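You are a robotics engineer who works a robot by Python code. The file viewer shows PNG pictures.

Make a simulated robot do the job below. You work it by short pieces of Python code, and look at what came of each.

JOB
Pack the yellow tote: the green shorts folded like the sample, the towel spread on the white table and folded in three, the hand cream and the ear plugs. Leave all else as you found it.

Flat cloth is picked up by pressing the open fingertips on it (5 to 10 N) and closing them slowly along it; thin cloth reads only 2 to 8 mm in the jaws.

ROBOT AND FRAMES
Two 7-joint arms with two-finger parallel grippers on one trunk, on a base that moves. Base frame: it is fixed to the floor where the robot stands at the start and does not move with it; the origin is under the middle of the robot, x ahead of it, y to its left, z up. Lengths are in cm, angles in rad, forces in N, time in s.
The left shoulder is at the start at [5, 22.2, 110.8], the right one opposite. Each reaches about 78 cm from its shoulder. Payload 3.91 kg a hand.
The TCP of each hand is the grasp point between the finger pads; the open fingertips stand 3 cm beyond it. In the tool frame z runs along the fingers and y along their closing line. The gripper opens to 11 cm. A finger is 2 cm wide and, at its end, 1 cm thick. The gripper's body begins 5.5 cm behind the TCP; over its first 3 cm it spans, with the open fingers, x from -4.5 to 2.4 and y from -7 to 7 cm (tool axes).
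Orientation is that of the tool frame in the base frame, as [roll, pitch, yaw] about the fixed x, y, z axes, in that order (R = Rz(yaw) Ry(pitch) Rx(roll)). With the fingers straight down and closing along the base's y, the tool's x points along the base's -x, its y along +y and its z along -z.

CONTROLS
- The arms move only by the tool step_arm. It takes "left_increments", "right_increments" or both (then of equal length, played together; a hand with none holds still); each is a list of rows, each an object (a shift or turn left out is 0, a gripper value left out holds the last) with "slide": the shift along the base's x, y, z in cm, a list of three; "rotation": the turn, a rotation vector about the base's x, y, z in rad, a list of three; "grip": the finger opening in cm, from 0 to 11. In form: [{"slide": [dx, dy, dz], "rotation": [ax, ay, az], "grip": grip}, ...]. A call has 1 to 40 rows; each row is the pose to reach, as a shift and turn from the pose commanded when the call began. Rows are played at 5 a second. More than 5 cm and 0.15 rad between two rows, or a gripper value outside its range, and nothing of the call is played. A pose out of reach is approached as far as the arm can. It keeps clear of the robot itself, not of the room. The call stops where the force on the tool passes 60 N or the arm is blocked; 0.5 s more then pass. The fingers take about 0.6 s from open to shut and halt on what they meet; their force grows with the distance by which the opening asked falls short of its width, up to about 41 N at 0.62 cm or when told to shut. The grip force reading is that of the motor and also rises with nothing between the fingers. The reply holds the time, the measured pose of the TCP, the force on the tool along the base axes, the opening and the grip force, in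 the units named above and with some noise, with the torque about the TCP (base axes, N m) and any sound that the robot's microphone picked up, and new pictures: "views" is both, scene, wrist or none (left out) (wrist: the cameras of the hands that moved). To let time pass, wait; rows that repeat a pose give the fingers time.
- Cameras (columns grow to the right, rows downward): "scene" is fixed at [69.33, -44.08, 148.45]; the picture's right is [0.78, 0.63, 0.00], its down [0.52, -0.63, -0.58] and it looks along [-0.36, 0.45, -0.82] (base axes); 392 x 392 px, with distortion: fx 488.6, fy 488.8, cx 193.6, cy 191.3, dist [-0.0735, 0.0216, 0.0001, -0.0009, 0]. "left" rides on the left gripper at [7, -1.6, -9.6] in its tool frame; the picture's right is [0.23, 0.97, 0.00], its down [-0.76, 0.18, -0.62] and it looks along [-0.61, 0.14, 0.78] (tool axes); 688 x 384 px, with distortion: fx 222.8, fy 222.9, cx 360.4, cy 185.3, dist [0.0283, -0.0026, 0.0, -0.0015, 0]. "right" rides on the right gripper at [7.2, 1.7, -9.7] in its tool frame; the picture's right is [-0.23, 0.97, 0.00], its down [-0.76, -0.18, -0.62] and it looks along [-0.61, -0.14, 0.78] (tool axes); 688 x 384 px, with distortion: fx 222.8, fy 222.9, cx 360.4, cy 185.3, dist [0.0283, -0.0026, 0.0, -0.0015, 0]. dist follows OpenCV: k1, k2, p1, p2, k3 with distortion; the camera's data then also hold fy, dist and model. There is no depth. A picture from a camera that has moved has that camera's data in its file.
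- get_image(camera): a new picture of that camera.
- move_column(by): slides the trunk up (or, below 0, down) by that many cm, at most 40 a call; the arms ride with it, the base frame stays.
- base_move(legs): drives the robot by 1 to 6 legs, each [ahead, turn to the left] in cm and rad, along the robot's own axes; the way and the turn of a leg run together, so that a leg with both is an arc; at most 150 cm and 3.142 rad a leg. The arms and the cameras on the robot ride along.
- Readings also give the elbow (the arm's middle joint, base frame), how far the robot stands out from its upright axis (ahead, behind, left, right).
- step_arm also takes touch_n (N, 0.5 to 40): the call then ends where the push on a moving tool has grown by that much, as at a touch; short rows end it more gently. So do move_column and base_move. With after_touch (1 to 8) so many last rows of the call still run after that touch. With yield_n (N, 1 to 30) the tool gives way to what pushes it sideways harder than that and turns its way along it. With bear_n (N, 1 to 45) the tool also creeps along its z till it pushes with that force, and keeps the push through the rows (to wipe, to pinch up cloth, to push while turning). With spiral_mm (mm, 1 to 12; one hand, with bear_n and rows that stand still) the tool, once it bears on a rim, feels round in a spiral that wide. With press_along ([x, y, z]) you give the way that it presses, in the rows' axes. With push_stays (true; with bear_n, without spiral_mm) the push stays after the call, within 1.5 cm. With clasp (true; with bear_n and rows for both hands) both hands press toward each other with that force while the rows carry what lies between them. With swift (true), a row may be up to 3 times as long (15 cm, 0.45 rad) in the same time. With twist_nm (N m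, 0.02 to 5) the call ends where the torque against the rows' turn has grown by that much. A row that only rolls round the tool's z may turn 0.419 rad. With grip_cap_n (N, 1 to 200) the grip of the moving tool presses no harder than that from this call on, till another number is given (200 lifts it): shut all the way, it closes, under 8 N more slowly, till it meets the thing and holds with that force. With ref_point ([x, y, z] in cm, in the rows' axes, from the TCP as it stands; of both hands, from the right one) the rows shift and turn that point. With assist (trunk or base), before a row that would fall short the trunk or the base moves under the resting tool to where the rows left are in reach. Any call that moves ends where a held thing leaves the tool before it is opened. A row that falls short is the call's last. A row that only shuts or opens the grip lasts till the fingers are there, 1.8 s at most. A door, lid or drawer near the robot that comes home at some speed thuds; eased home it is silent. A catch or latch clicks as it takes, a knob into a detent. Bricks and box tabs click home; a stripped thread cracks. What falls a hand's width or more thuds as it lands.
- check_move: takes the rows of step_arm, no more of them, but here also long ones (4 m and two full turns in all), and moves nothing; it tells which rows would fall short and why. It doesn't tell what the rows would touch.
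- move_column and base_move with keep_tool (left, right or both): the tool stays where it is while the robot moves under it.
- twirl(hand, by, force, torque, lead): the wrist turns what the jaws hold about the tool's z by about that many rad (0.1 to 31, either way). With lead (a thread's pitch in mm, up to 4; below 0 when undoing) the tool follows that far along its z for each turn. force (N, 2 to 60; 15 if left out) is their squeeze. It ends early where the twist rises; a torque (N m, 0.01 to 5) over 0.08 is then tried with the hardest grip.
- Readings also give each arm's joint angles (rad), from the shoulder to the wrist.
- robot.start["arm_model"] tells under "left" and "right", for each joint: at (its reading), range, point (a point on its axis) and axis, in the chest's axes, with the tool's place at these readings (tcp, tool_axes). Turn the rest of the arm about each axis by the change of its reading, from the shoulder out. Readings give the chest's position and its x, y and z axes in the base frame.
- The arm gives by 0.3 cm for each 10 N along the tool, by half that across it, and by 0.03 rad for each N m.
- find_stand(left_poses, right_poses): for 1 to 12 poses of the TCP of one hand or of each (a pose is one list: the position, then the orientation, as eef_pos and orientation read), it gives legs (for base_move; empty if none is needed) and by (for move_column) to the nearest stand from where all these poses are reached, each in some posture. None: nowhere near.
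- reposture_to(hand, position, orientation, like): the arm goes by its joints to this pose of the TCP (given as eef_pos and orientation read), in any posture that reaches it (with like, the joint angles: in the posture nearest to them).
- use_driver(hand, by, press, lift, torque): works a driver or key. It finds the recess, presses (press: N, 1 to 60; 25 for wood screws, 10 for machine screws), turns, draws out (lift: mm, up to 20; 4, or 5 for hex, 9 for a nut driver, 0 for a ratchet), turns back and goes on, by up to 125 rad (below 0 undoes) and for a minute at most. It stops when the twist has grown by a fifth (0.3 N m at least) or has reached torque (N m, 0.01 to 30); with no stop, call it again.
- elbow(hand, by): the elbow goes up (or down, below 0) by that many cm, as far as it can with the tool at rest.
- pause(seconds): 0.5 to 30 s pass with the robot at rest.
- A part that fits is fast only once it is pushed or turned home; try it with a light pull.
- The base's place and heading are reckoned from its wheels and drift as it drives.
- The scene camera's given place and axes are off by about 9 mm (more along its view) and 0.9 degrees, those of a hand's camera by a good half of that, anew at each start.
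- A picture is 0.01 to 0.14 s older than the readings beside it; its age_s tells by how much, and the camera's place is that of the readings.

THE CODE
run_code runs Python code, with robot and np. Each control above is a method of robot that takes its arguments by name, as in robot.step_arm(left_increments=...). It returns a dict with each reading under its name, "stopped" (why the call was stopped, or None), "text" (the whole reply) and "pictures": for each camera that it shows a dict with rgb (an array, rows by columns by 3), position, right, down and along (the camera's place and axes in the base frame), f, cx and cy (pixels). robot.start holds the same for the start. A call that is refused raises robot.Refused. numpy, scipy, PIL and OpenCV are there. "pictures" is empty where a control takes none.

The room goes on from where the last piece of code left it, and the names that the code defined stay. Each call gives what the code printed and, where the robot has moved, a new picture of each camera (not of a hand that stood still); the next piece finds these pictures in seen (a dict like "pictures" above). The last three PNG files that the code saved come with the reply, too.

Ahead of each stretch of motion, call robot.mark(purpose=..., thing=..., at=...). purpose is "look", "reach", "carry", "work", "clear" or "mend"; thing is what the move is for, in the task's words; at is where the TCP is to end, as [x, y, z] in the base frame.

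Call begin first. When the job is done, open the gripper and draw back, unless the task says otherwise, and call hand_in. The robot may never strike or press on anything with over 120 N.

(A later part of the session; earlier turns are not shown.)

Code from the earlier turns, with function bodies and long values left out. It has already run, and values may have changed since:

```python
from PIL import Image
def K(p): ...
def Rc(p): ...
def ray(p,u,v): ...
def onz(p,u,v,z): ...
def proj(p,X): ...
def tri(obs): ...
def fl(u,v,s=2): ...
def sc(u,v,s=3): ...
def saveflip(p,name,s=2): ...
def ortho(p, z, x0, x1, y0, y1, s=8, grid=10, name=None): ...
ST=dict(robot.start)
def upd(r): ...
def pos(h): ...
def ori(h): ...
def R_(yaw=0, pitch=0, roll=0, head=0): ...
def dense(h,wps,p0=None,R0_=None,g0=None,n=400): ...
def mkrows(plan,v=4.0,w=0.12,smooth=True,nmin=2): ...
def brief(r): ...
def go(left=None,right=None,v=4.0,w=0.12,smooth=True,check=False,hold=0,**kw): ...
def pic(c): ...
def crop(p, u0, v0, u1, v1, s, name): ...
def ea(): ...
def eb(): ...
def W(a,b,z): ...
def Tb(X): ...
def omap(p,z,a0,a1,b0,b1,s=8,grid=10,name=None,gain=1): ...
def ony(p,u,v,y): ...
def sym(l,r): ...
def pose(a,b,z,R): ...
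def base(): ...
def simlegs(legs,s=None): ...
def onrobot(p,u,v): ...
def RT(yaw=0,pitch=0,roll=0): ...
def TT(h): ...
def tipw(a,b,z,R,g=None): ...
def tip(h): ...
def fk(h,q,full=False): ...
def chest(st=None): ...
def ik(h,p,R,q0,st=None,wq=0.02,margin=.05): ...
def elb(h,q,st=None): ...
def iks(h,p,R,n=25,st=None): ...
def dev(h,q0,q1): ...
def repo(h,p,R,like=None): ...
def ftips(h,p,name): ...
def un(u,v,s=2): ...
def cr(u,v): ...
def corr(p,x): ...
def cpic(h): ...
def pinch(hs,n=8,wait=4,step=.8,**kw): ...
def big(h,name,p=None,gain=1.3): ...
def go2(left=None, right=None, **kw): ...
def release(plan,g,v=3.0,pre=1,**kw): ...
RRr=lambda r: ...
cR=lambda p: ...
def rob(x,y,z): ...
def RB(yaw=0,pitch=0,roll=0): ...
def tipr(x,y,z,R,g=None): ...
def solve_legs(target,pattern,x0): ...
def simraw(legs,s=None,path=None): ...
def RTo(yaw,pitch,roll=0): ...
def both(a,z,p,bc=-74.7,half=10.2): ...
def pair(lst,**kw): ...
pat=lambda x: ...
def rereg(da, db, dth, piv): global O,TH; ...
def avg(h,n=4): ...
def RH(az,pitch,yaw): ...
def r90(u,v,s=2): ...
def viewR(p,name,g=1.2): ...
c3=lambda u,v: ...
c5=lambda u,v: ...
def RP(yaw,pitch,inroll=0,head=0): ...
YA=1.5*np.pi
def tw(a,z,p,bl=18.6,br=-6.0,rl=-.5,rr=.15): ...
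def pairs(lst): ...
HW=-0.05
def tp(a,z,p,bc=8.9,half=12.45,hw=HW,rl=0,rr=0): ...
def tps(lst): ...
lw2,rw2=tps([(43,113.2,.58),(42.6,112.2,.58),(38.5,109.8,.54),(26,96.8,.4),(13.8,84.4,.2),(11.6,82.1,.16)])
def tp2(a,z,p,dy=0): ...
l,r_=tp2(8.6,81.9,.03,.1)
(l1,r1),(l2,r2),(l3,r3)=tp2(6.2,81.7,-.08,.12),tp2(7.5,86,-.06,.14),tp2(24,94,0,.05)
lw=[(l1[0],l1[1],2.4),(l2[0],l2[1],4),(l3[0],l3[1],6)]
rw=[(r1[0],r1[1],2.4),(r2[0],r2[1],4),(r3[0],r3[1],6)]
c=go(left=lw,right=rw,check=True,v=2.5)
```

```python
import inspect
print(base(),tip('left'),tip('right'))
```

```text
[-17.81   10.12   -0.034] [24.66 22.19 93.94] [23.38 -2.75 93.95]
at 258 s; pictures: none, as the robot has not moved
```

```python
pl=avg('left');pr=avg('right');ps_=pic('scene')
iml=omap(pl,80.3,-2,50,-25,40,s=10,grid=5,gain=1.3);imr=omap(pr,80.3,-2,50,-25,40,s=10,grid=5,gain=1.3)
Image.fromarray(np.concatenate([iml,imr],1)).save('m.png')
Image.fromarray(ps_['rgb']).resize((1176,1176),Image.LANCZOS).save('s.png')
big('right','r.png',pr)
print(ST['text'])
```

```text
t: 257.9
left_eef_pos: [81.26, 20.33, 96.94]
left_orientation: [-3.14, -0.005, 1.288]
left_ft_force: [-3.5, -0.4, 0.3]
left_torque: [-0.32, -0.67, 0.04]
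left_gripper_width: 5.98
left_grasp_force: 0.1
left_joint angles: [1.541, 0.656, -1.361, 1.847, -1.543, 1.768, 2.693]
left_elbow: [74.7, 47.8, 110.4]
right_eef_pos: [75.48, -3.93, 96.95]
right_orientation: [3.14, 0.007, 1.34]
right_ft_force: [-1.2, 1.0, -1.7]
right_torque: [-0.54, -0.35, -0.26]
right_gripper_width: 6.03
right_grasp_force: 0.1
right_joint angles: [1.546, 0.604, -1.368, 1.845, -1.543, 1.765, -0.314]
right_elbow: [59.1, -27.0, 110.5]
left joints allow a turn about the tool's z of: [5.585, -0.175]
right joints allow a turn about the tool's z of: [3.316, -2.618]
trunk travel left (down, up): [-34.9, 13.4]
robot x, y, heading: [37.3, 16.16, -0.216]
stands out: [48.0, 29.0, 45.0, 44.0]
chest position: [37.26, 16.24, 110.75]
chest axes: [[0.9768, -0.2142, 0.0001], [0.2142, 0.9768, -0.0001], [-0.0001, 0.0001, 1.0]]
stops so far: 1
at 258 s; pictures: m.png, s.png, r.png
```

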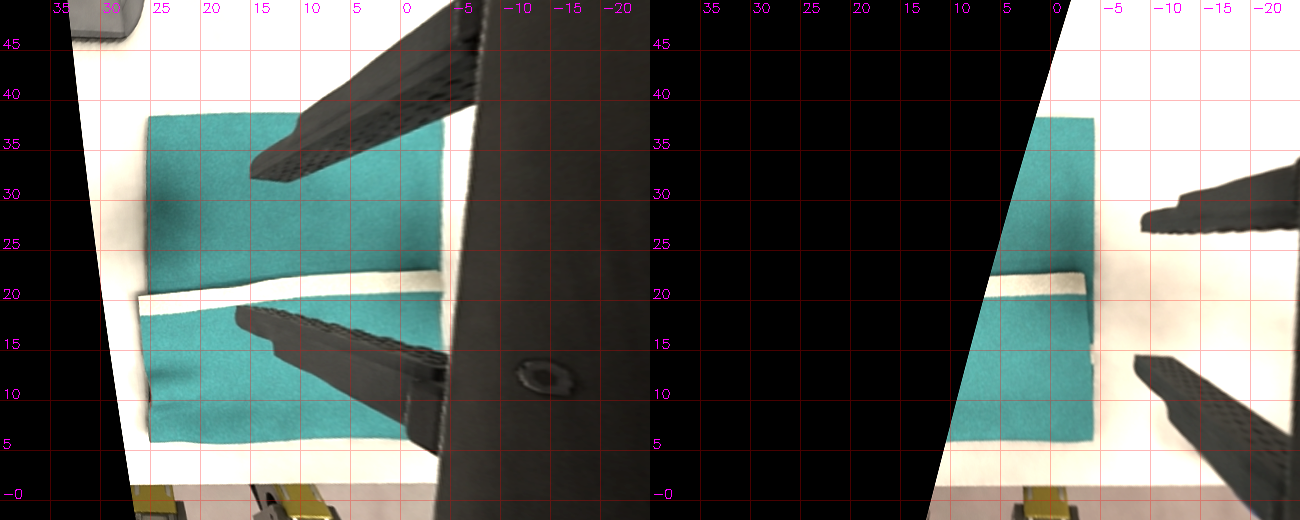

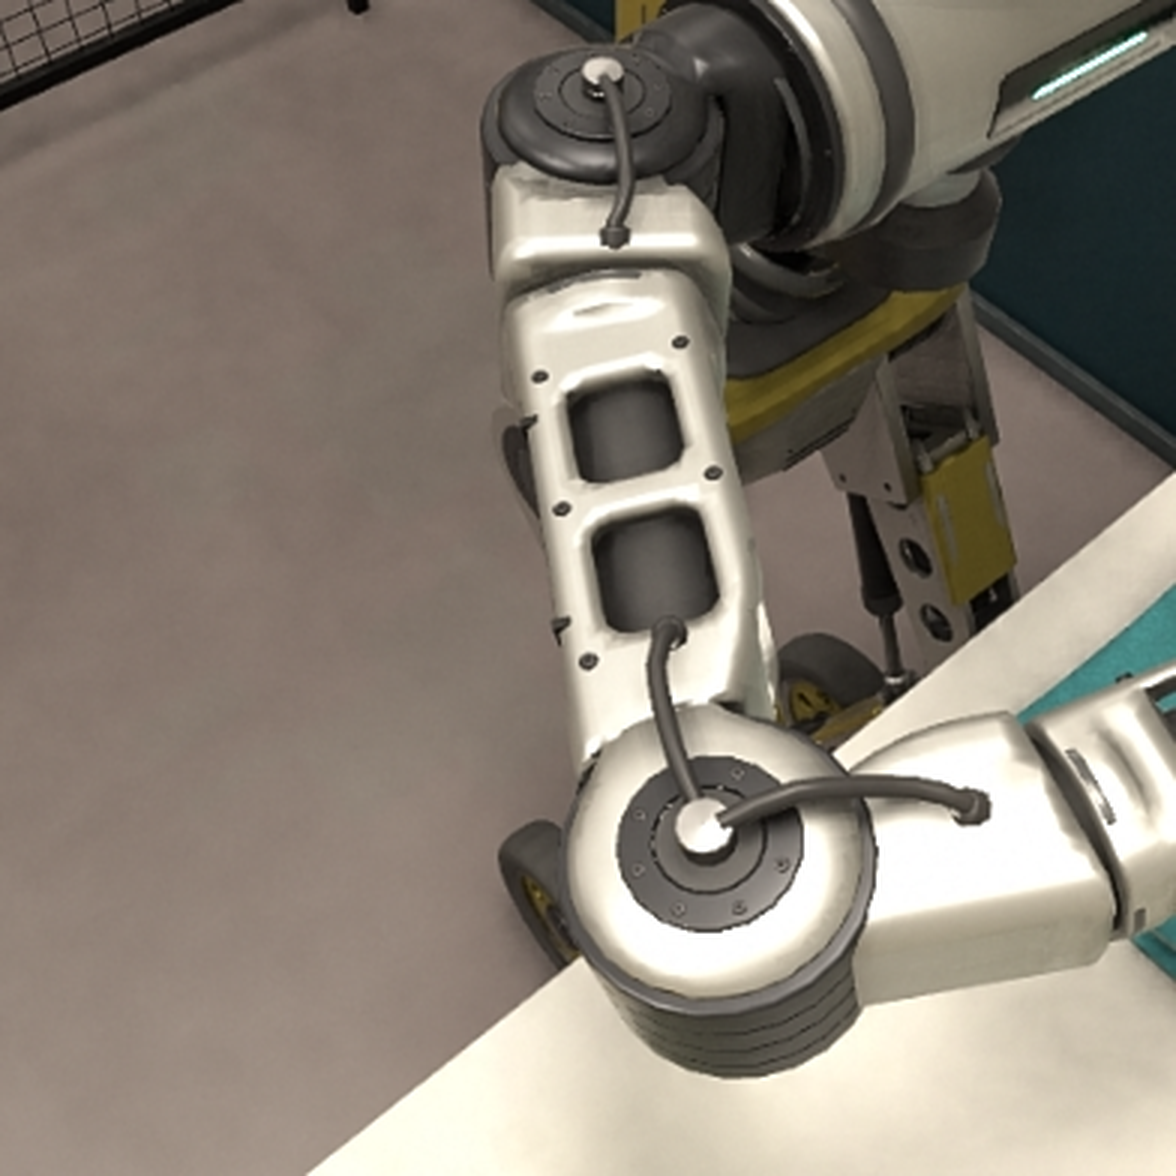

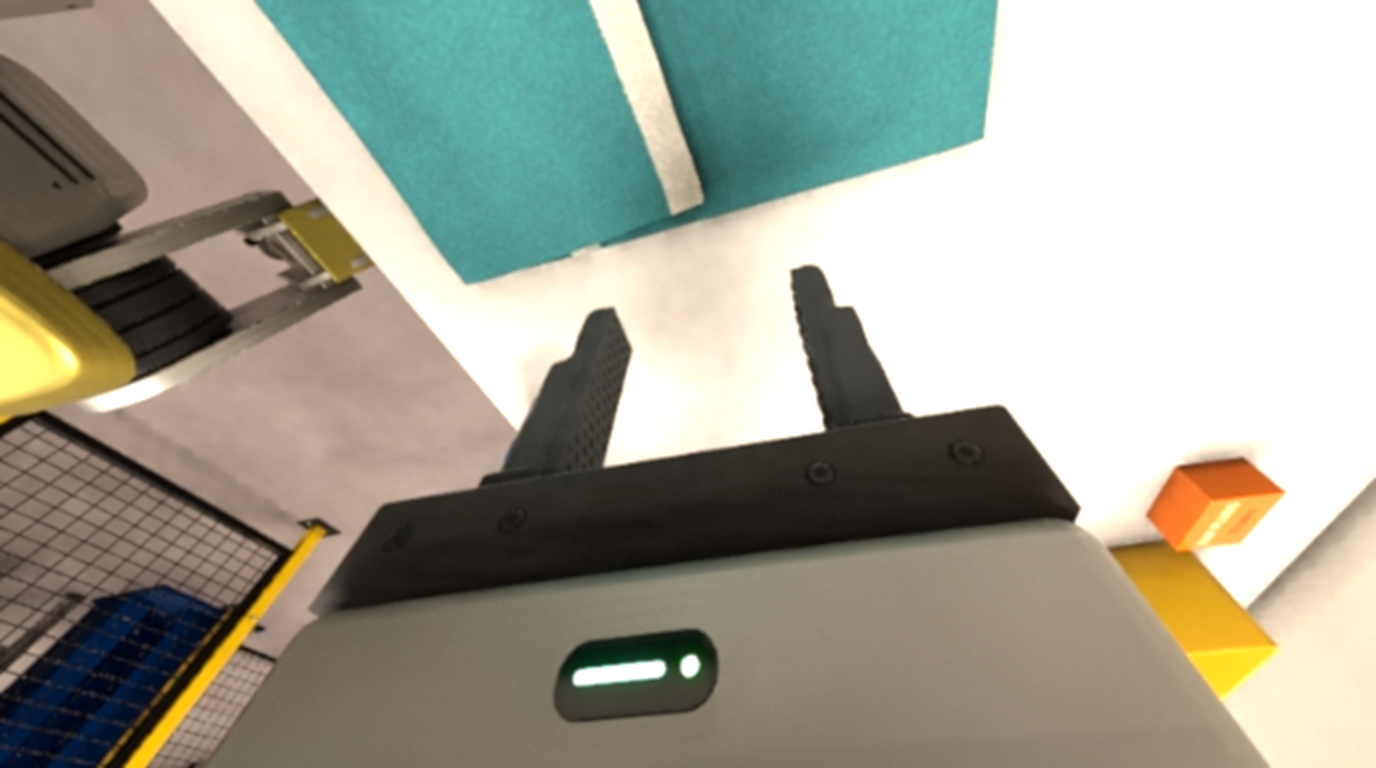

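```python
def t2(a,z,p,dyl=0.0,g=None,bl=22.6,br=-1.8,dal=0.0,dar=0.0):
    return tipw(a+dal,bl,z,RP(YA-dyl,p,0,0),g),tipw(a+dar,br,z,RP(-np.pi/2,p,0,0),g)
def t2s(lst):
    ws=[t2(*x) for x in lst];return [w[0] for w in ws],[w[1] for w in ws]
L,R=t2s([(33.5,86,0,0.02,5.0),(35.3,80.85,0,0.0,5.0)])
go(L,R,check=True)
for dy in (0.05,0.1,0.14):
  L,R=t2s([(35.3,80.85,0,0,5.0),(33,87,0.03,0.01),(25,91.5,.1,dy*.5),(17,88,.16,dy*.8),(12,82.5,.16,dy),(9,81.5,.16,dy)])
  go(L,R,check=True)
```

```text
6 rows; every row is in reach
22 rows; left hand would fall short: row 22 (row 22: joint 4, 6, 7 at its end (1 is at the shoulder); short by 0.7 cm and 0.0 rad; the last pose is in reach with the trunk moved by 5.0 cm; with assist the robot looks for a place from which the rows are in reach)
22 rows; left hand would fall short: row 22 (row 22: joint 4, 7 at its end (1 is at the shoulder); short by 0.7 cm and 0.0 rad; the last pose is in reach with the trunk moved by 5.0 cm; with assist the robot looks for a place from which the rows are in reach)
22 rows; left hand would fall short: row 22 (row 22: joint 4, 7 at its end (1 is at the shoulder); short by 0.8 cm and 0.0 rad; the last pose is in reach with the trunk moved by 5.0 cm; with assist the robot looks for a place from which the rows are in reach)
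at 258 s; pictures: scene
```

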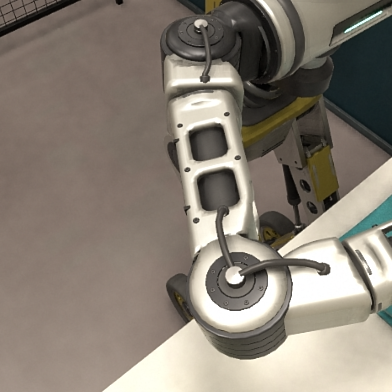

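```python
L,R=t2s([(33.5,86,0,0.02,5.0),(35.3,80.85,0,0.0,5.0)])
robot.mark(purpose='reach',thing='towel',at=[float(x) for x in R[-1][0]])
r=go(L,R,v=3.5)
print(tip('left'),tip('right'))
big('left','l.png');big('right','r.png')
```

```text
t 259.9 stop=None
 left p[91.84, 18.79, 83.82] o[-3.14, 0.0, 1.389] F[-2.3, -0.6, 0.3] w4.98 gf0.1
 right p[87.33, -5.17, 83.84] o[-3.142, -0.007, 1.388] F[0.4, 0.1, -1.8] w5.03 gf0.1
  | left joints allow a turn about the tool's z of: [5.411, -0.524]
  | right joints allow a turn about the tool's z of: [3.84, -2.269]
  | stops so far: 1
[35.34 22.58 80.82] [35.25 -1.78 80.84]
at 260 s; pictures: scene, right, left, l.png, r.png
```

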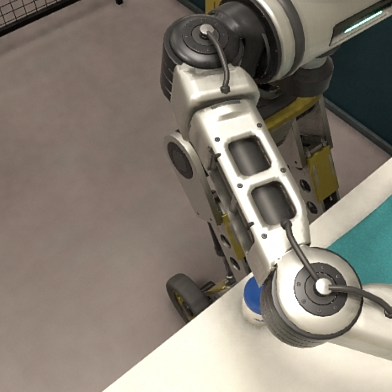

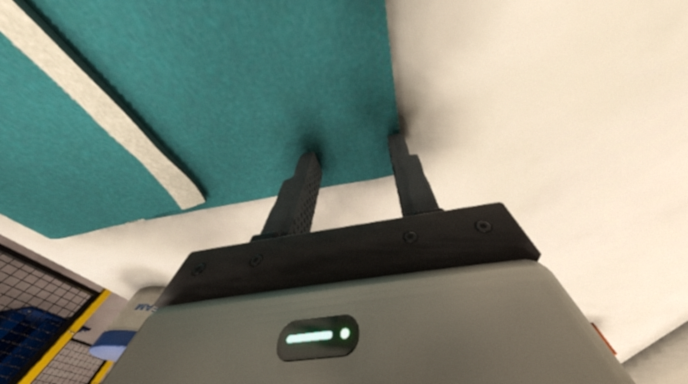

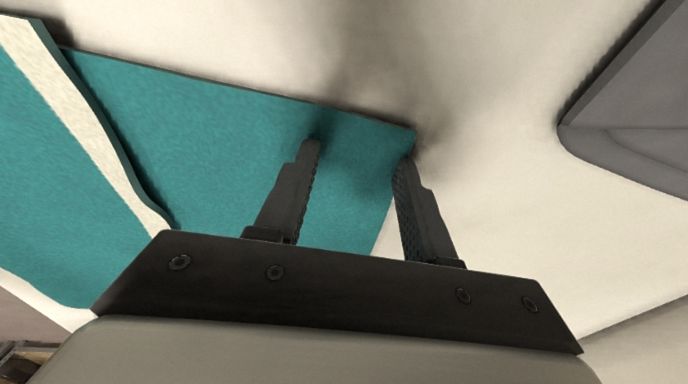

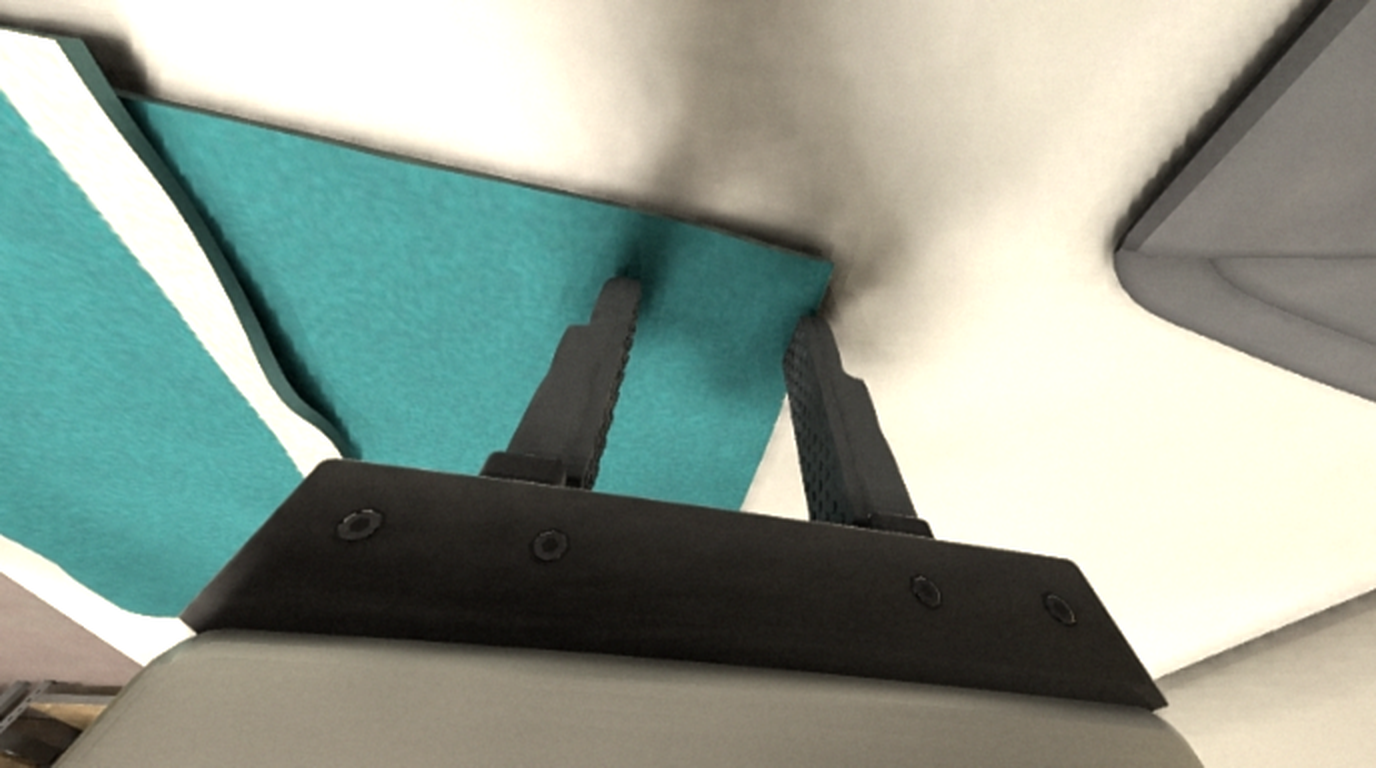

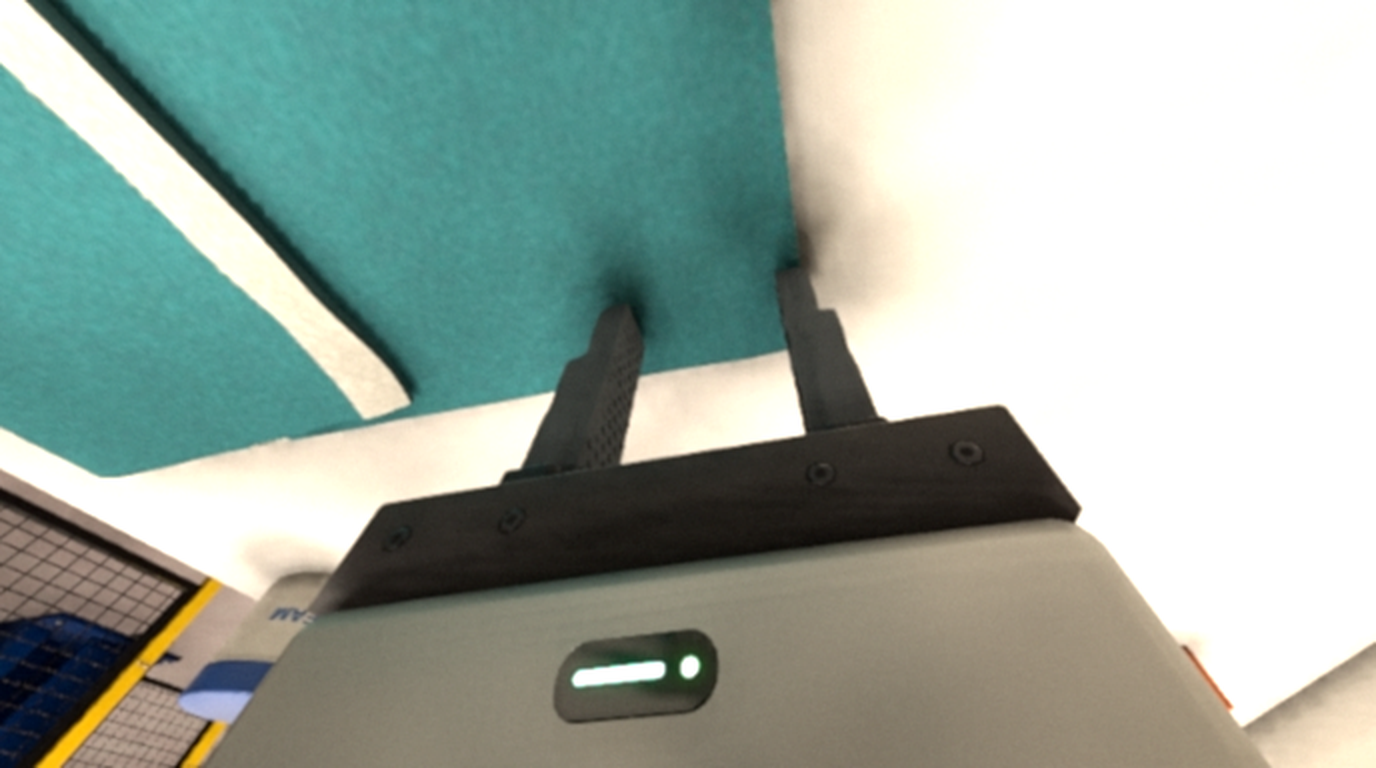

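```python
robot.mark(purpose='work',thing='towel',at=[float(x) for x in pos('right')])
r=pinch(['left','right'],n=8,wait=3,step=.6)
big('left','l.png');big('right','r.png')
pl=avg('left');pr=avg('right')
Image.fromarray(np.concatenate([omap(pl,80.3,-2,50,-15,35,s=10,grid=5,gain=1.3),omap(pr,80.3,-2,50,-15,35,s=10,grid=5,gain=1.3)],1)).save('m.png')
```

```text
t 269.1 stop=None
 left p[91.78, 18.72, 83.38] o[3.133, 0.0, 1.386] F[-0.9, -0.1, 7.7] w0.55 gf8.0
 right p[87.43, -5.13, 83.33] o[3.138, -0.005, 1.388] F[1.1, 0.5, 7.5] w0.42 gf41.3
  | left joints allow a turn about the tool's z of: [5.411, -0.524]
  | right joints allow a turn about the tool's z of: [3.84, -2.269]
  | stops so far: 1
[array([35.33, 22.5 , 80.38]), array([35.35, -1.73, 80.33])]
at 269 s; pictures: scene, right, left, l.png, r.png, m.png
```

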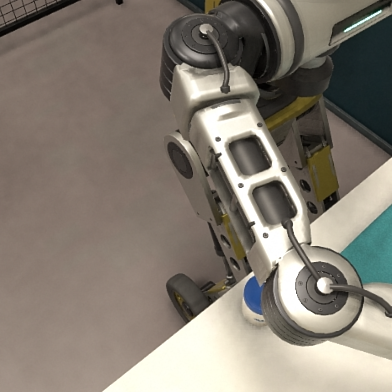

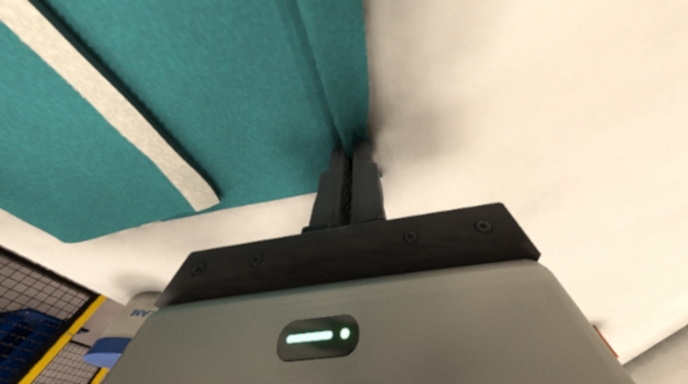

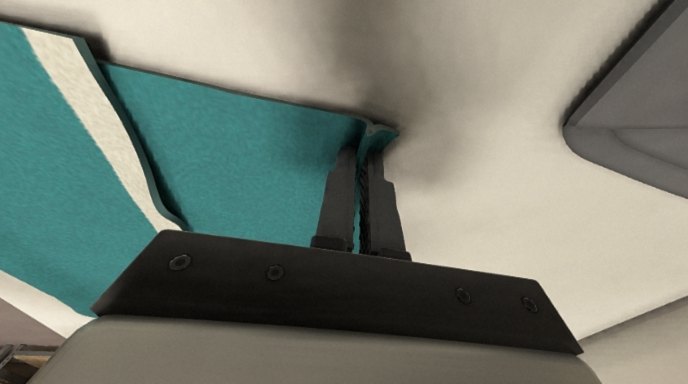

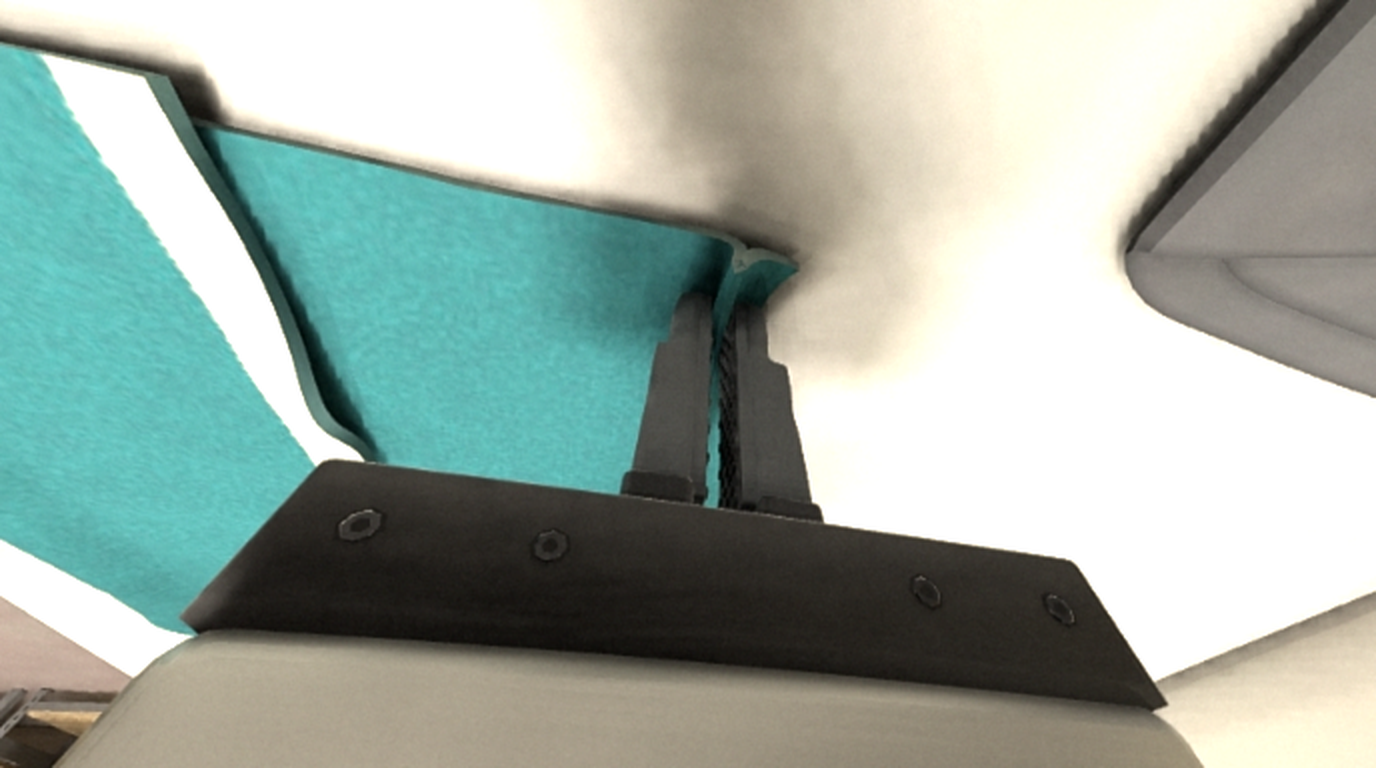

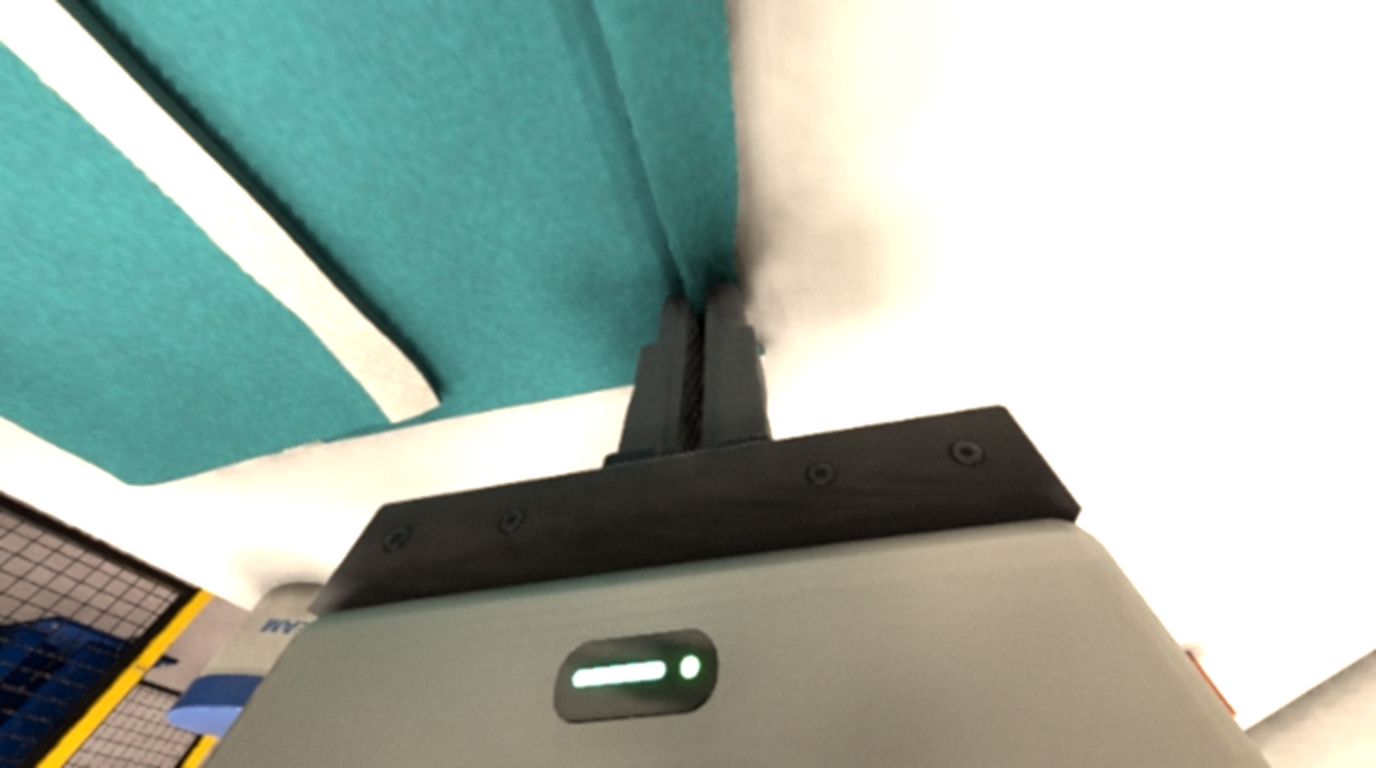

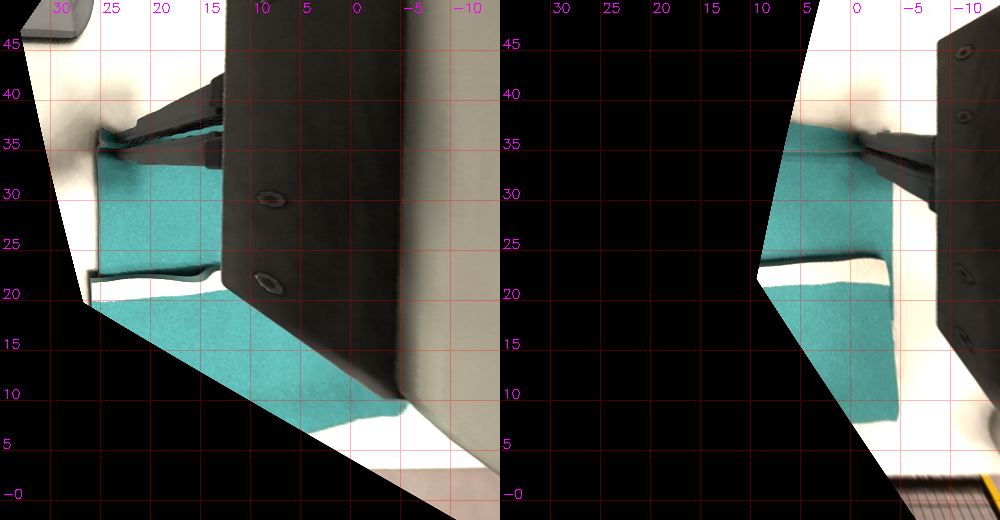

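```python
for p in (0.45,0.3,0.2,0.1):
  L,R=t2s([(33.6,85,p*.1,0),(29,89,p*.35,0.01),(23.7,90.3,p*.6,.03),(18.5,88.5,p*.85,.05),(14.5,84.5,p,.07),(12.5,81.8,p,.08),(9.5,81.7,p*.5,.1)])
  print(p);go2(L,R,check=True)
```

```text
0.45
14 rows; left hand would fall short: row 10, 11, 12, 13, 14 (row 10: joint 4, 7 at its end (1 is at the shoulder); short by 1.9 cm and 0.017 rad; the last pose is in reach with the trunk moved by 5.0 cm; with assist the robot looks for a place from which the rows are in reach)
0.3
14 rows; every row is in reach
0.2
13 rows; every row is in reach
0.1
13 rows; every row is in reach
at 269 s; pictures: scene
```

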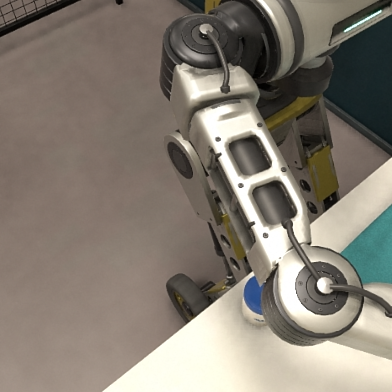

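```python
p=.3
L,R=t2s([(33.6,85,p*.1,0),(29,89,p*.35,0.01),(23.7,90.3,p*.6,.03),(18.5,88.5,p*.85,.05),(14.5,84.5,p,.07),(12.5,82.1,p,.08)])
robot.mark(purpose='work',thing='towel',at=[float(x) for x in R[-1][0]])
r=go2(L,R,v=2.2)
big('left','l.png');big('right','r.png')
pl=avg('left');pr=avg('right')
Image.fromarray(np.concatenate([omap(pl,80.8,-2,40,-15,35,s=12,grid=5,gain=1.3),omap(pr,80.8,-2,40,-15,35,s=12,grid=5,gain=1.3)],1)).save('m.png')
```

```text
t 272.8 stop=None
 left p[68.45, 23.2, 84.48] o[2.847, -0.021, 1.318] F[-1.4, -1.4, 1.6] w0.51 gf6.7
 right p[64.0, -0.87, 84.57] o[2.84, -0.003, 1.384] F[2.0, 0.2, 2.8] w0.42 gf40.7
  | left joints allow a turn about the tool's z of: [6.283, -0.175]
  | right joints allow a turn about the tool's z of: [3.142, -3.84]
  | stops so far: 1
tips [12.42 22.68 81.61] [12.42 -1.79 81.71]
at 273 s; pictures: scene, right, left, l.png, r.png, m.png
```

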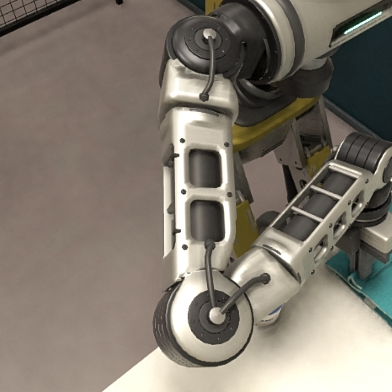

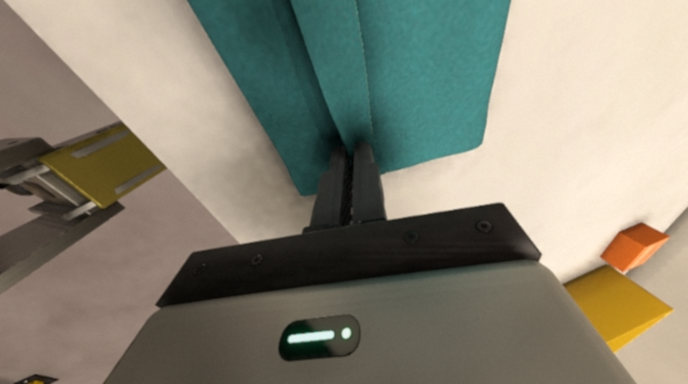

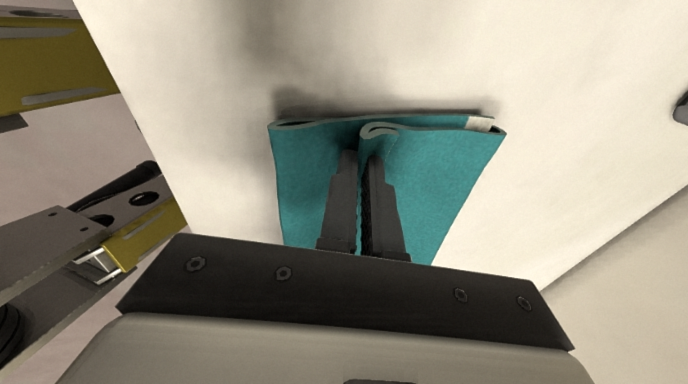

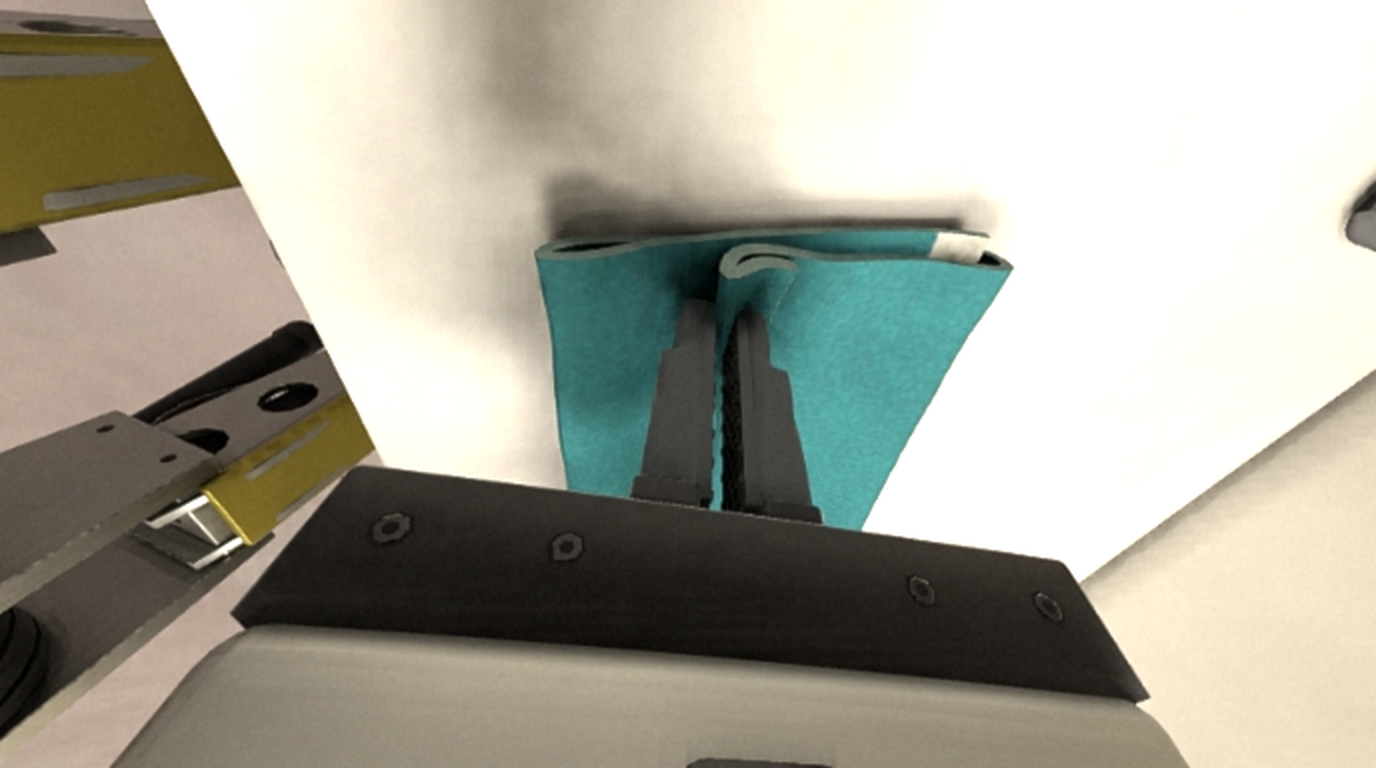

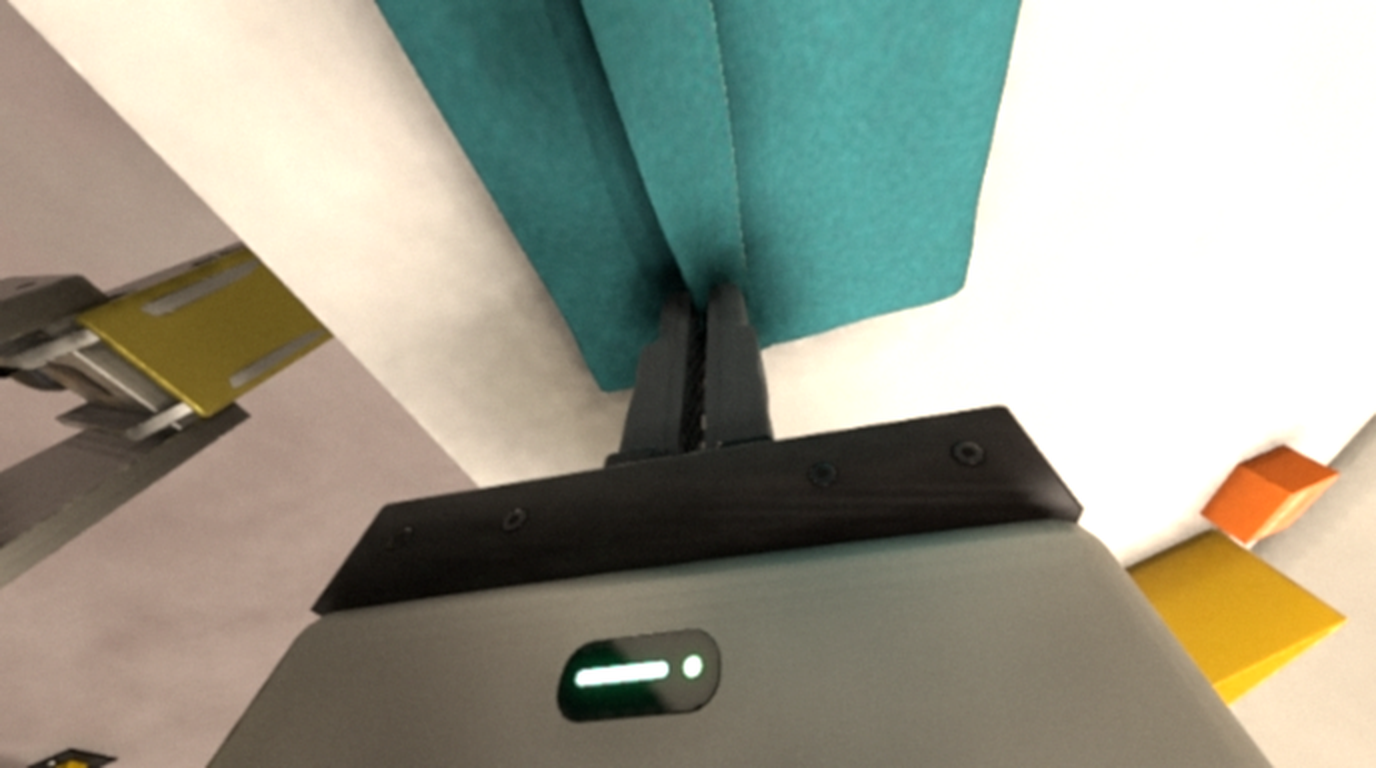

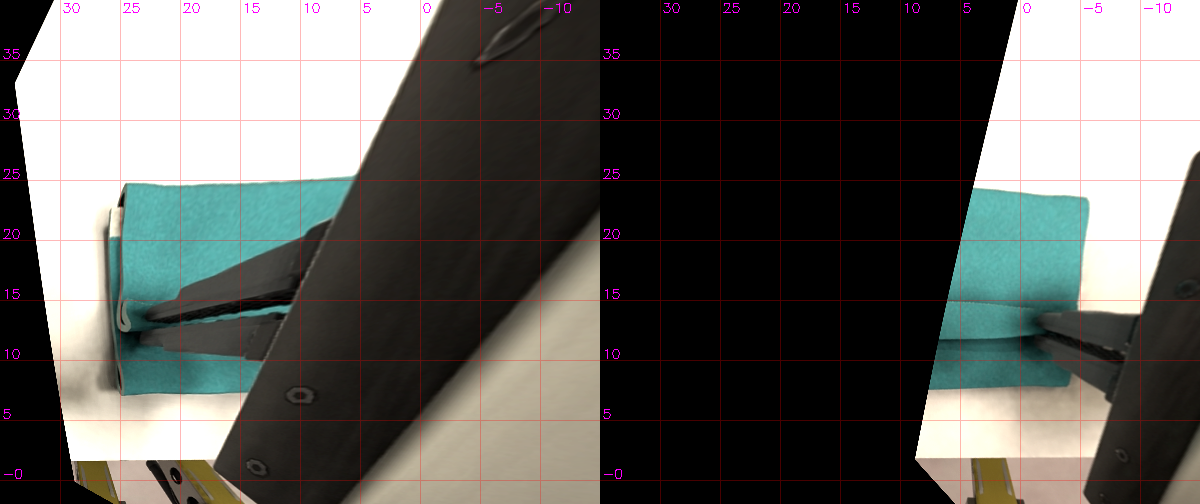

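```python
L,R=t2s([(10.3,81.7,.2,.1,2.0),(8.0,81.9,.06,.12,2.0),(8.0,84.5,.03,.12,3.5),(11,88,0,.1,6.0)])
r=go(L,R,check=True)
if 'every row' in r['text']:
    robot.mark(purpose='clear',thing='towel',at=[float(x) for x in R[-1][0]])
    r=release({'left':L,'right':R},2.0,v=1.6,pre=2)
    print(tip('left'),tip('right'))
    big('left','l.png');big('right','r.png')
    pl=avg('left');pr=avg('right')
    Image.fromarray(np.concatenate([omap(pl,81,-2,40,-15,35,s=12,grid=5,gain=1.3),omap(pr,81,-2,40,-15,35,s=12,grid=5,gain=1.3)],1)).save('m.png')
```

```text
5 rows; left hand would fall short: row 4, 5 (row 4: joint 4, 6, 7 at its end (1 is at the shoulder); short by 2.9 cm and 0.017 rad; another posture of the arm reaches the last pose; with assist the robot looks for a place from which the rows are in reach)
at 273 s; pictures: scene
```

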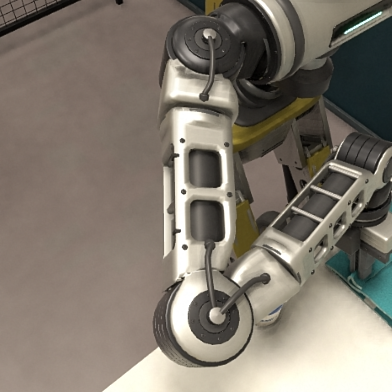

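```python
for pe in (-.05,-.12,-.2):
  for zt in (85,87):
    L,R=t2s([(10.3,81.7,.15,.1,2.0),(8.0,81.9,0,.12,2.0),(8.2,83.8,pe,.12,3.5),(11,zt,pe*.7,.1,6.0)])
    print(pe,zt);r=go(L,R,v=1.6,check=True)
print(ST['left_joint angles'],ST['right_joint angles'],ST['chest position'])
```

```text
-0.05 85
7 rows; every row is in reach
-0.05 87
8 rows; every row is in reach
-0.12 85
7 rows; every row is in reach
-0.12 87
8 rows; every row is in reach
-0.2 85
8 rows; every row is in reach
-0.2 87
8 rows; every row is in reach
[0.792, 0.745, -1.208, 2.512, -2.384, 1.878, 3.016] [1.267, 0.698, -1.653, 2.457, -2.231, 1.625, 0.161] [37.27, 16.24, 110.59]
at 273 s; pictures: scene
```

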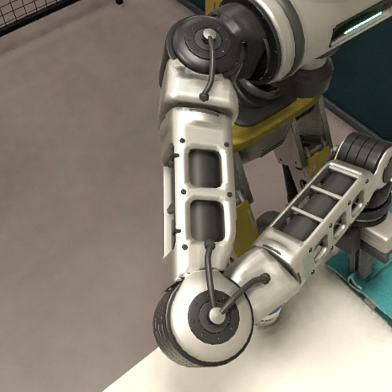

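```python
pe=-.05
L,R=t2s([(10.3,81.7,.15,.1,2.0),(8.0,81.9,0,.12,2.0),(8.2,83.8,pe,.12,3.5),(11,86,pe*.7,.1,6.0)])
robot.mark(purpose='clear',thing='towel',at=[float(x) for x in R[-1][0]])
r=release({'left':L,'right':R},2.0,v=1.3,pre=2)
print(tip('left'),tip('right'))
big('left','l.png');big('right','r.png')
pl=avg('left');pr=avg('right')
Image.fromarray(np.concatenate([omap(pl,81,-2,40,-15,35,s=12,grid=5,gain=1.3),omap(pr,81,-2,40,-15,35,s=12,grid=5,gain=1.3)],1)).save('m.png')
```

```text
t 275.6 stop=None
 left p[68.07, 23.22, 88.99] o[-3.103, 0.005, 1.281] F[-3.5, -0.6, -1.6] w6.01 gf0.0
 right p[63.54, -0.84, 88.93] o[-3.103, 0.002, 1.393] F[-0.5, 1.6, -2.1] w6.03 gf0.0
  | left joints allow a turn about the tool's z of: [5.934, 0.0]
  | right joints allow a turn about the tool's z of: [2.967, -2.967]
  | stops so far: 1
[11.05 22.63 85.99] [10.95 -1.86 85.93]
at 276 s; pictures: scene, right, left, l.png, r.png, m.png
```

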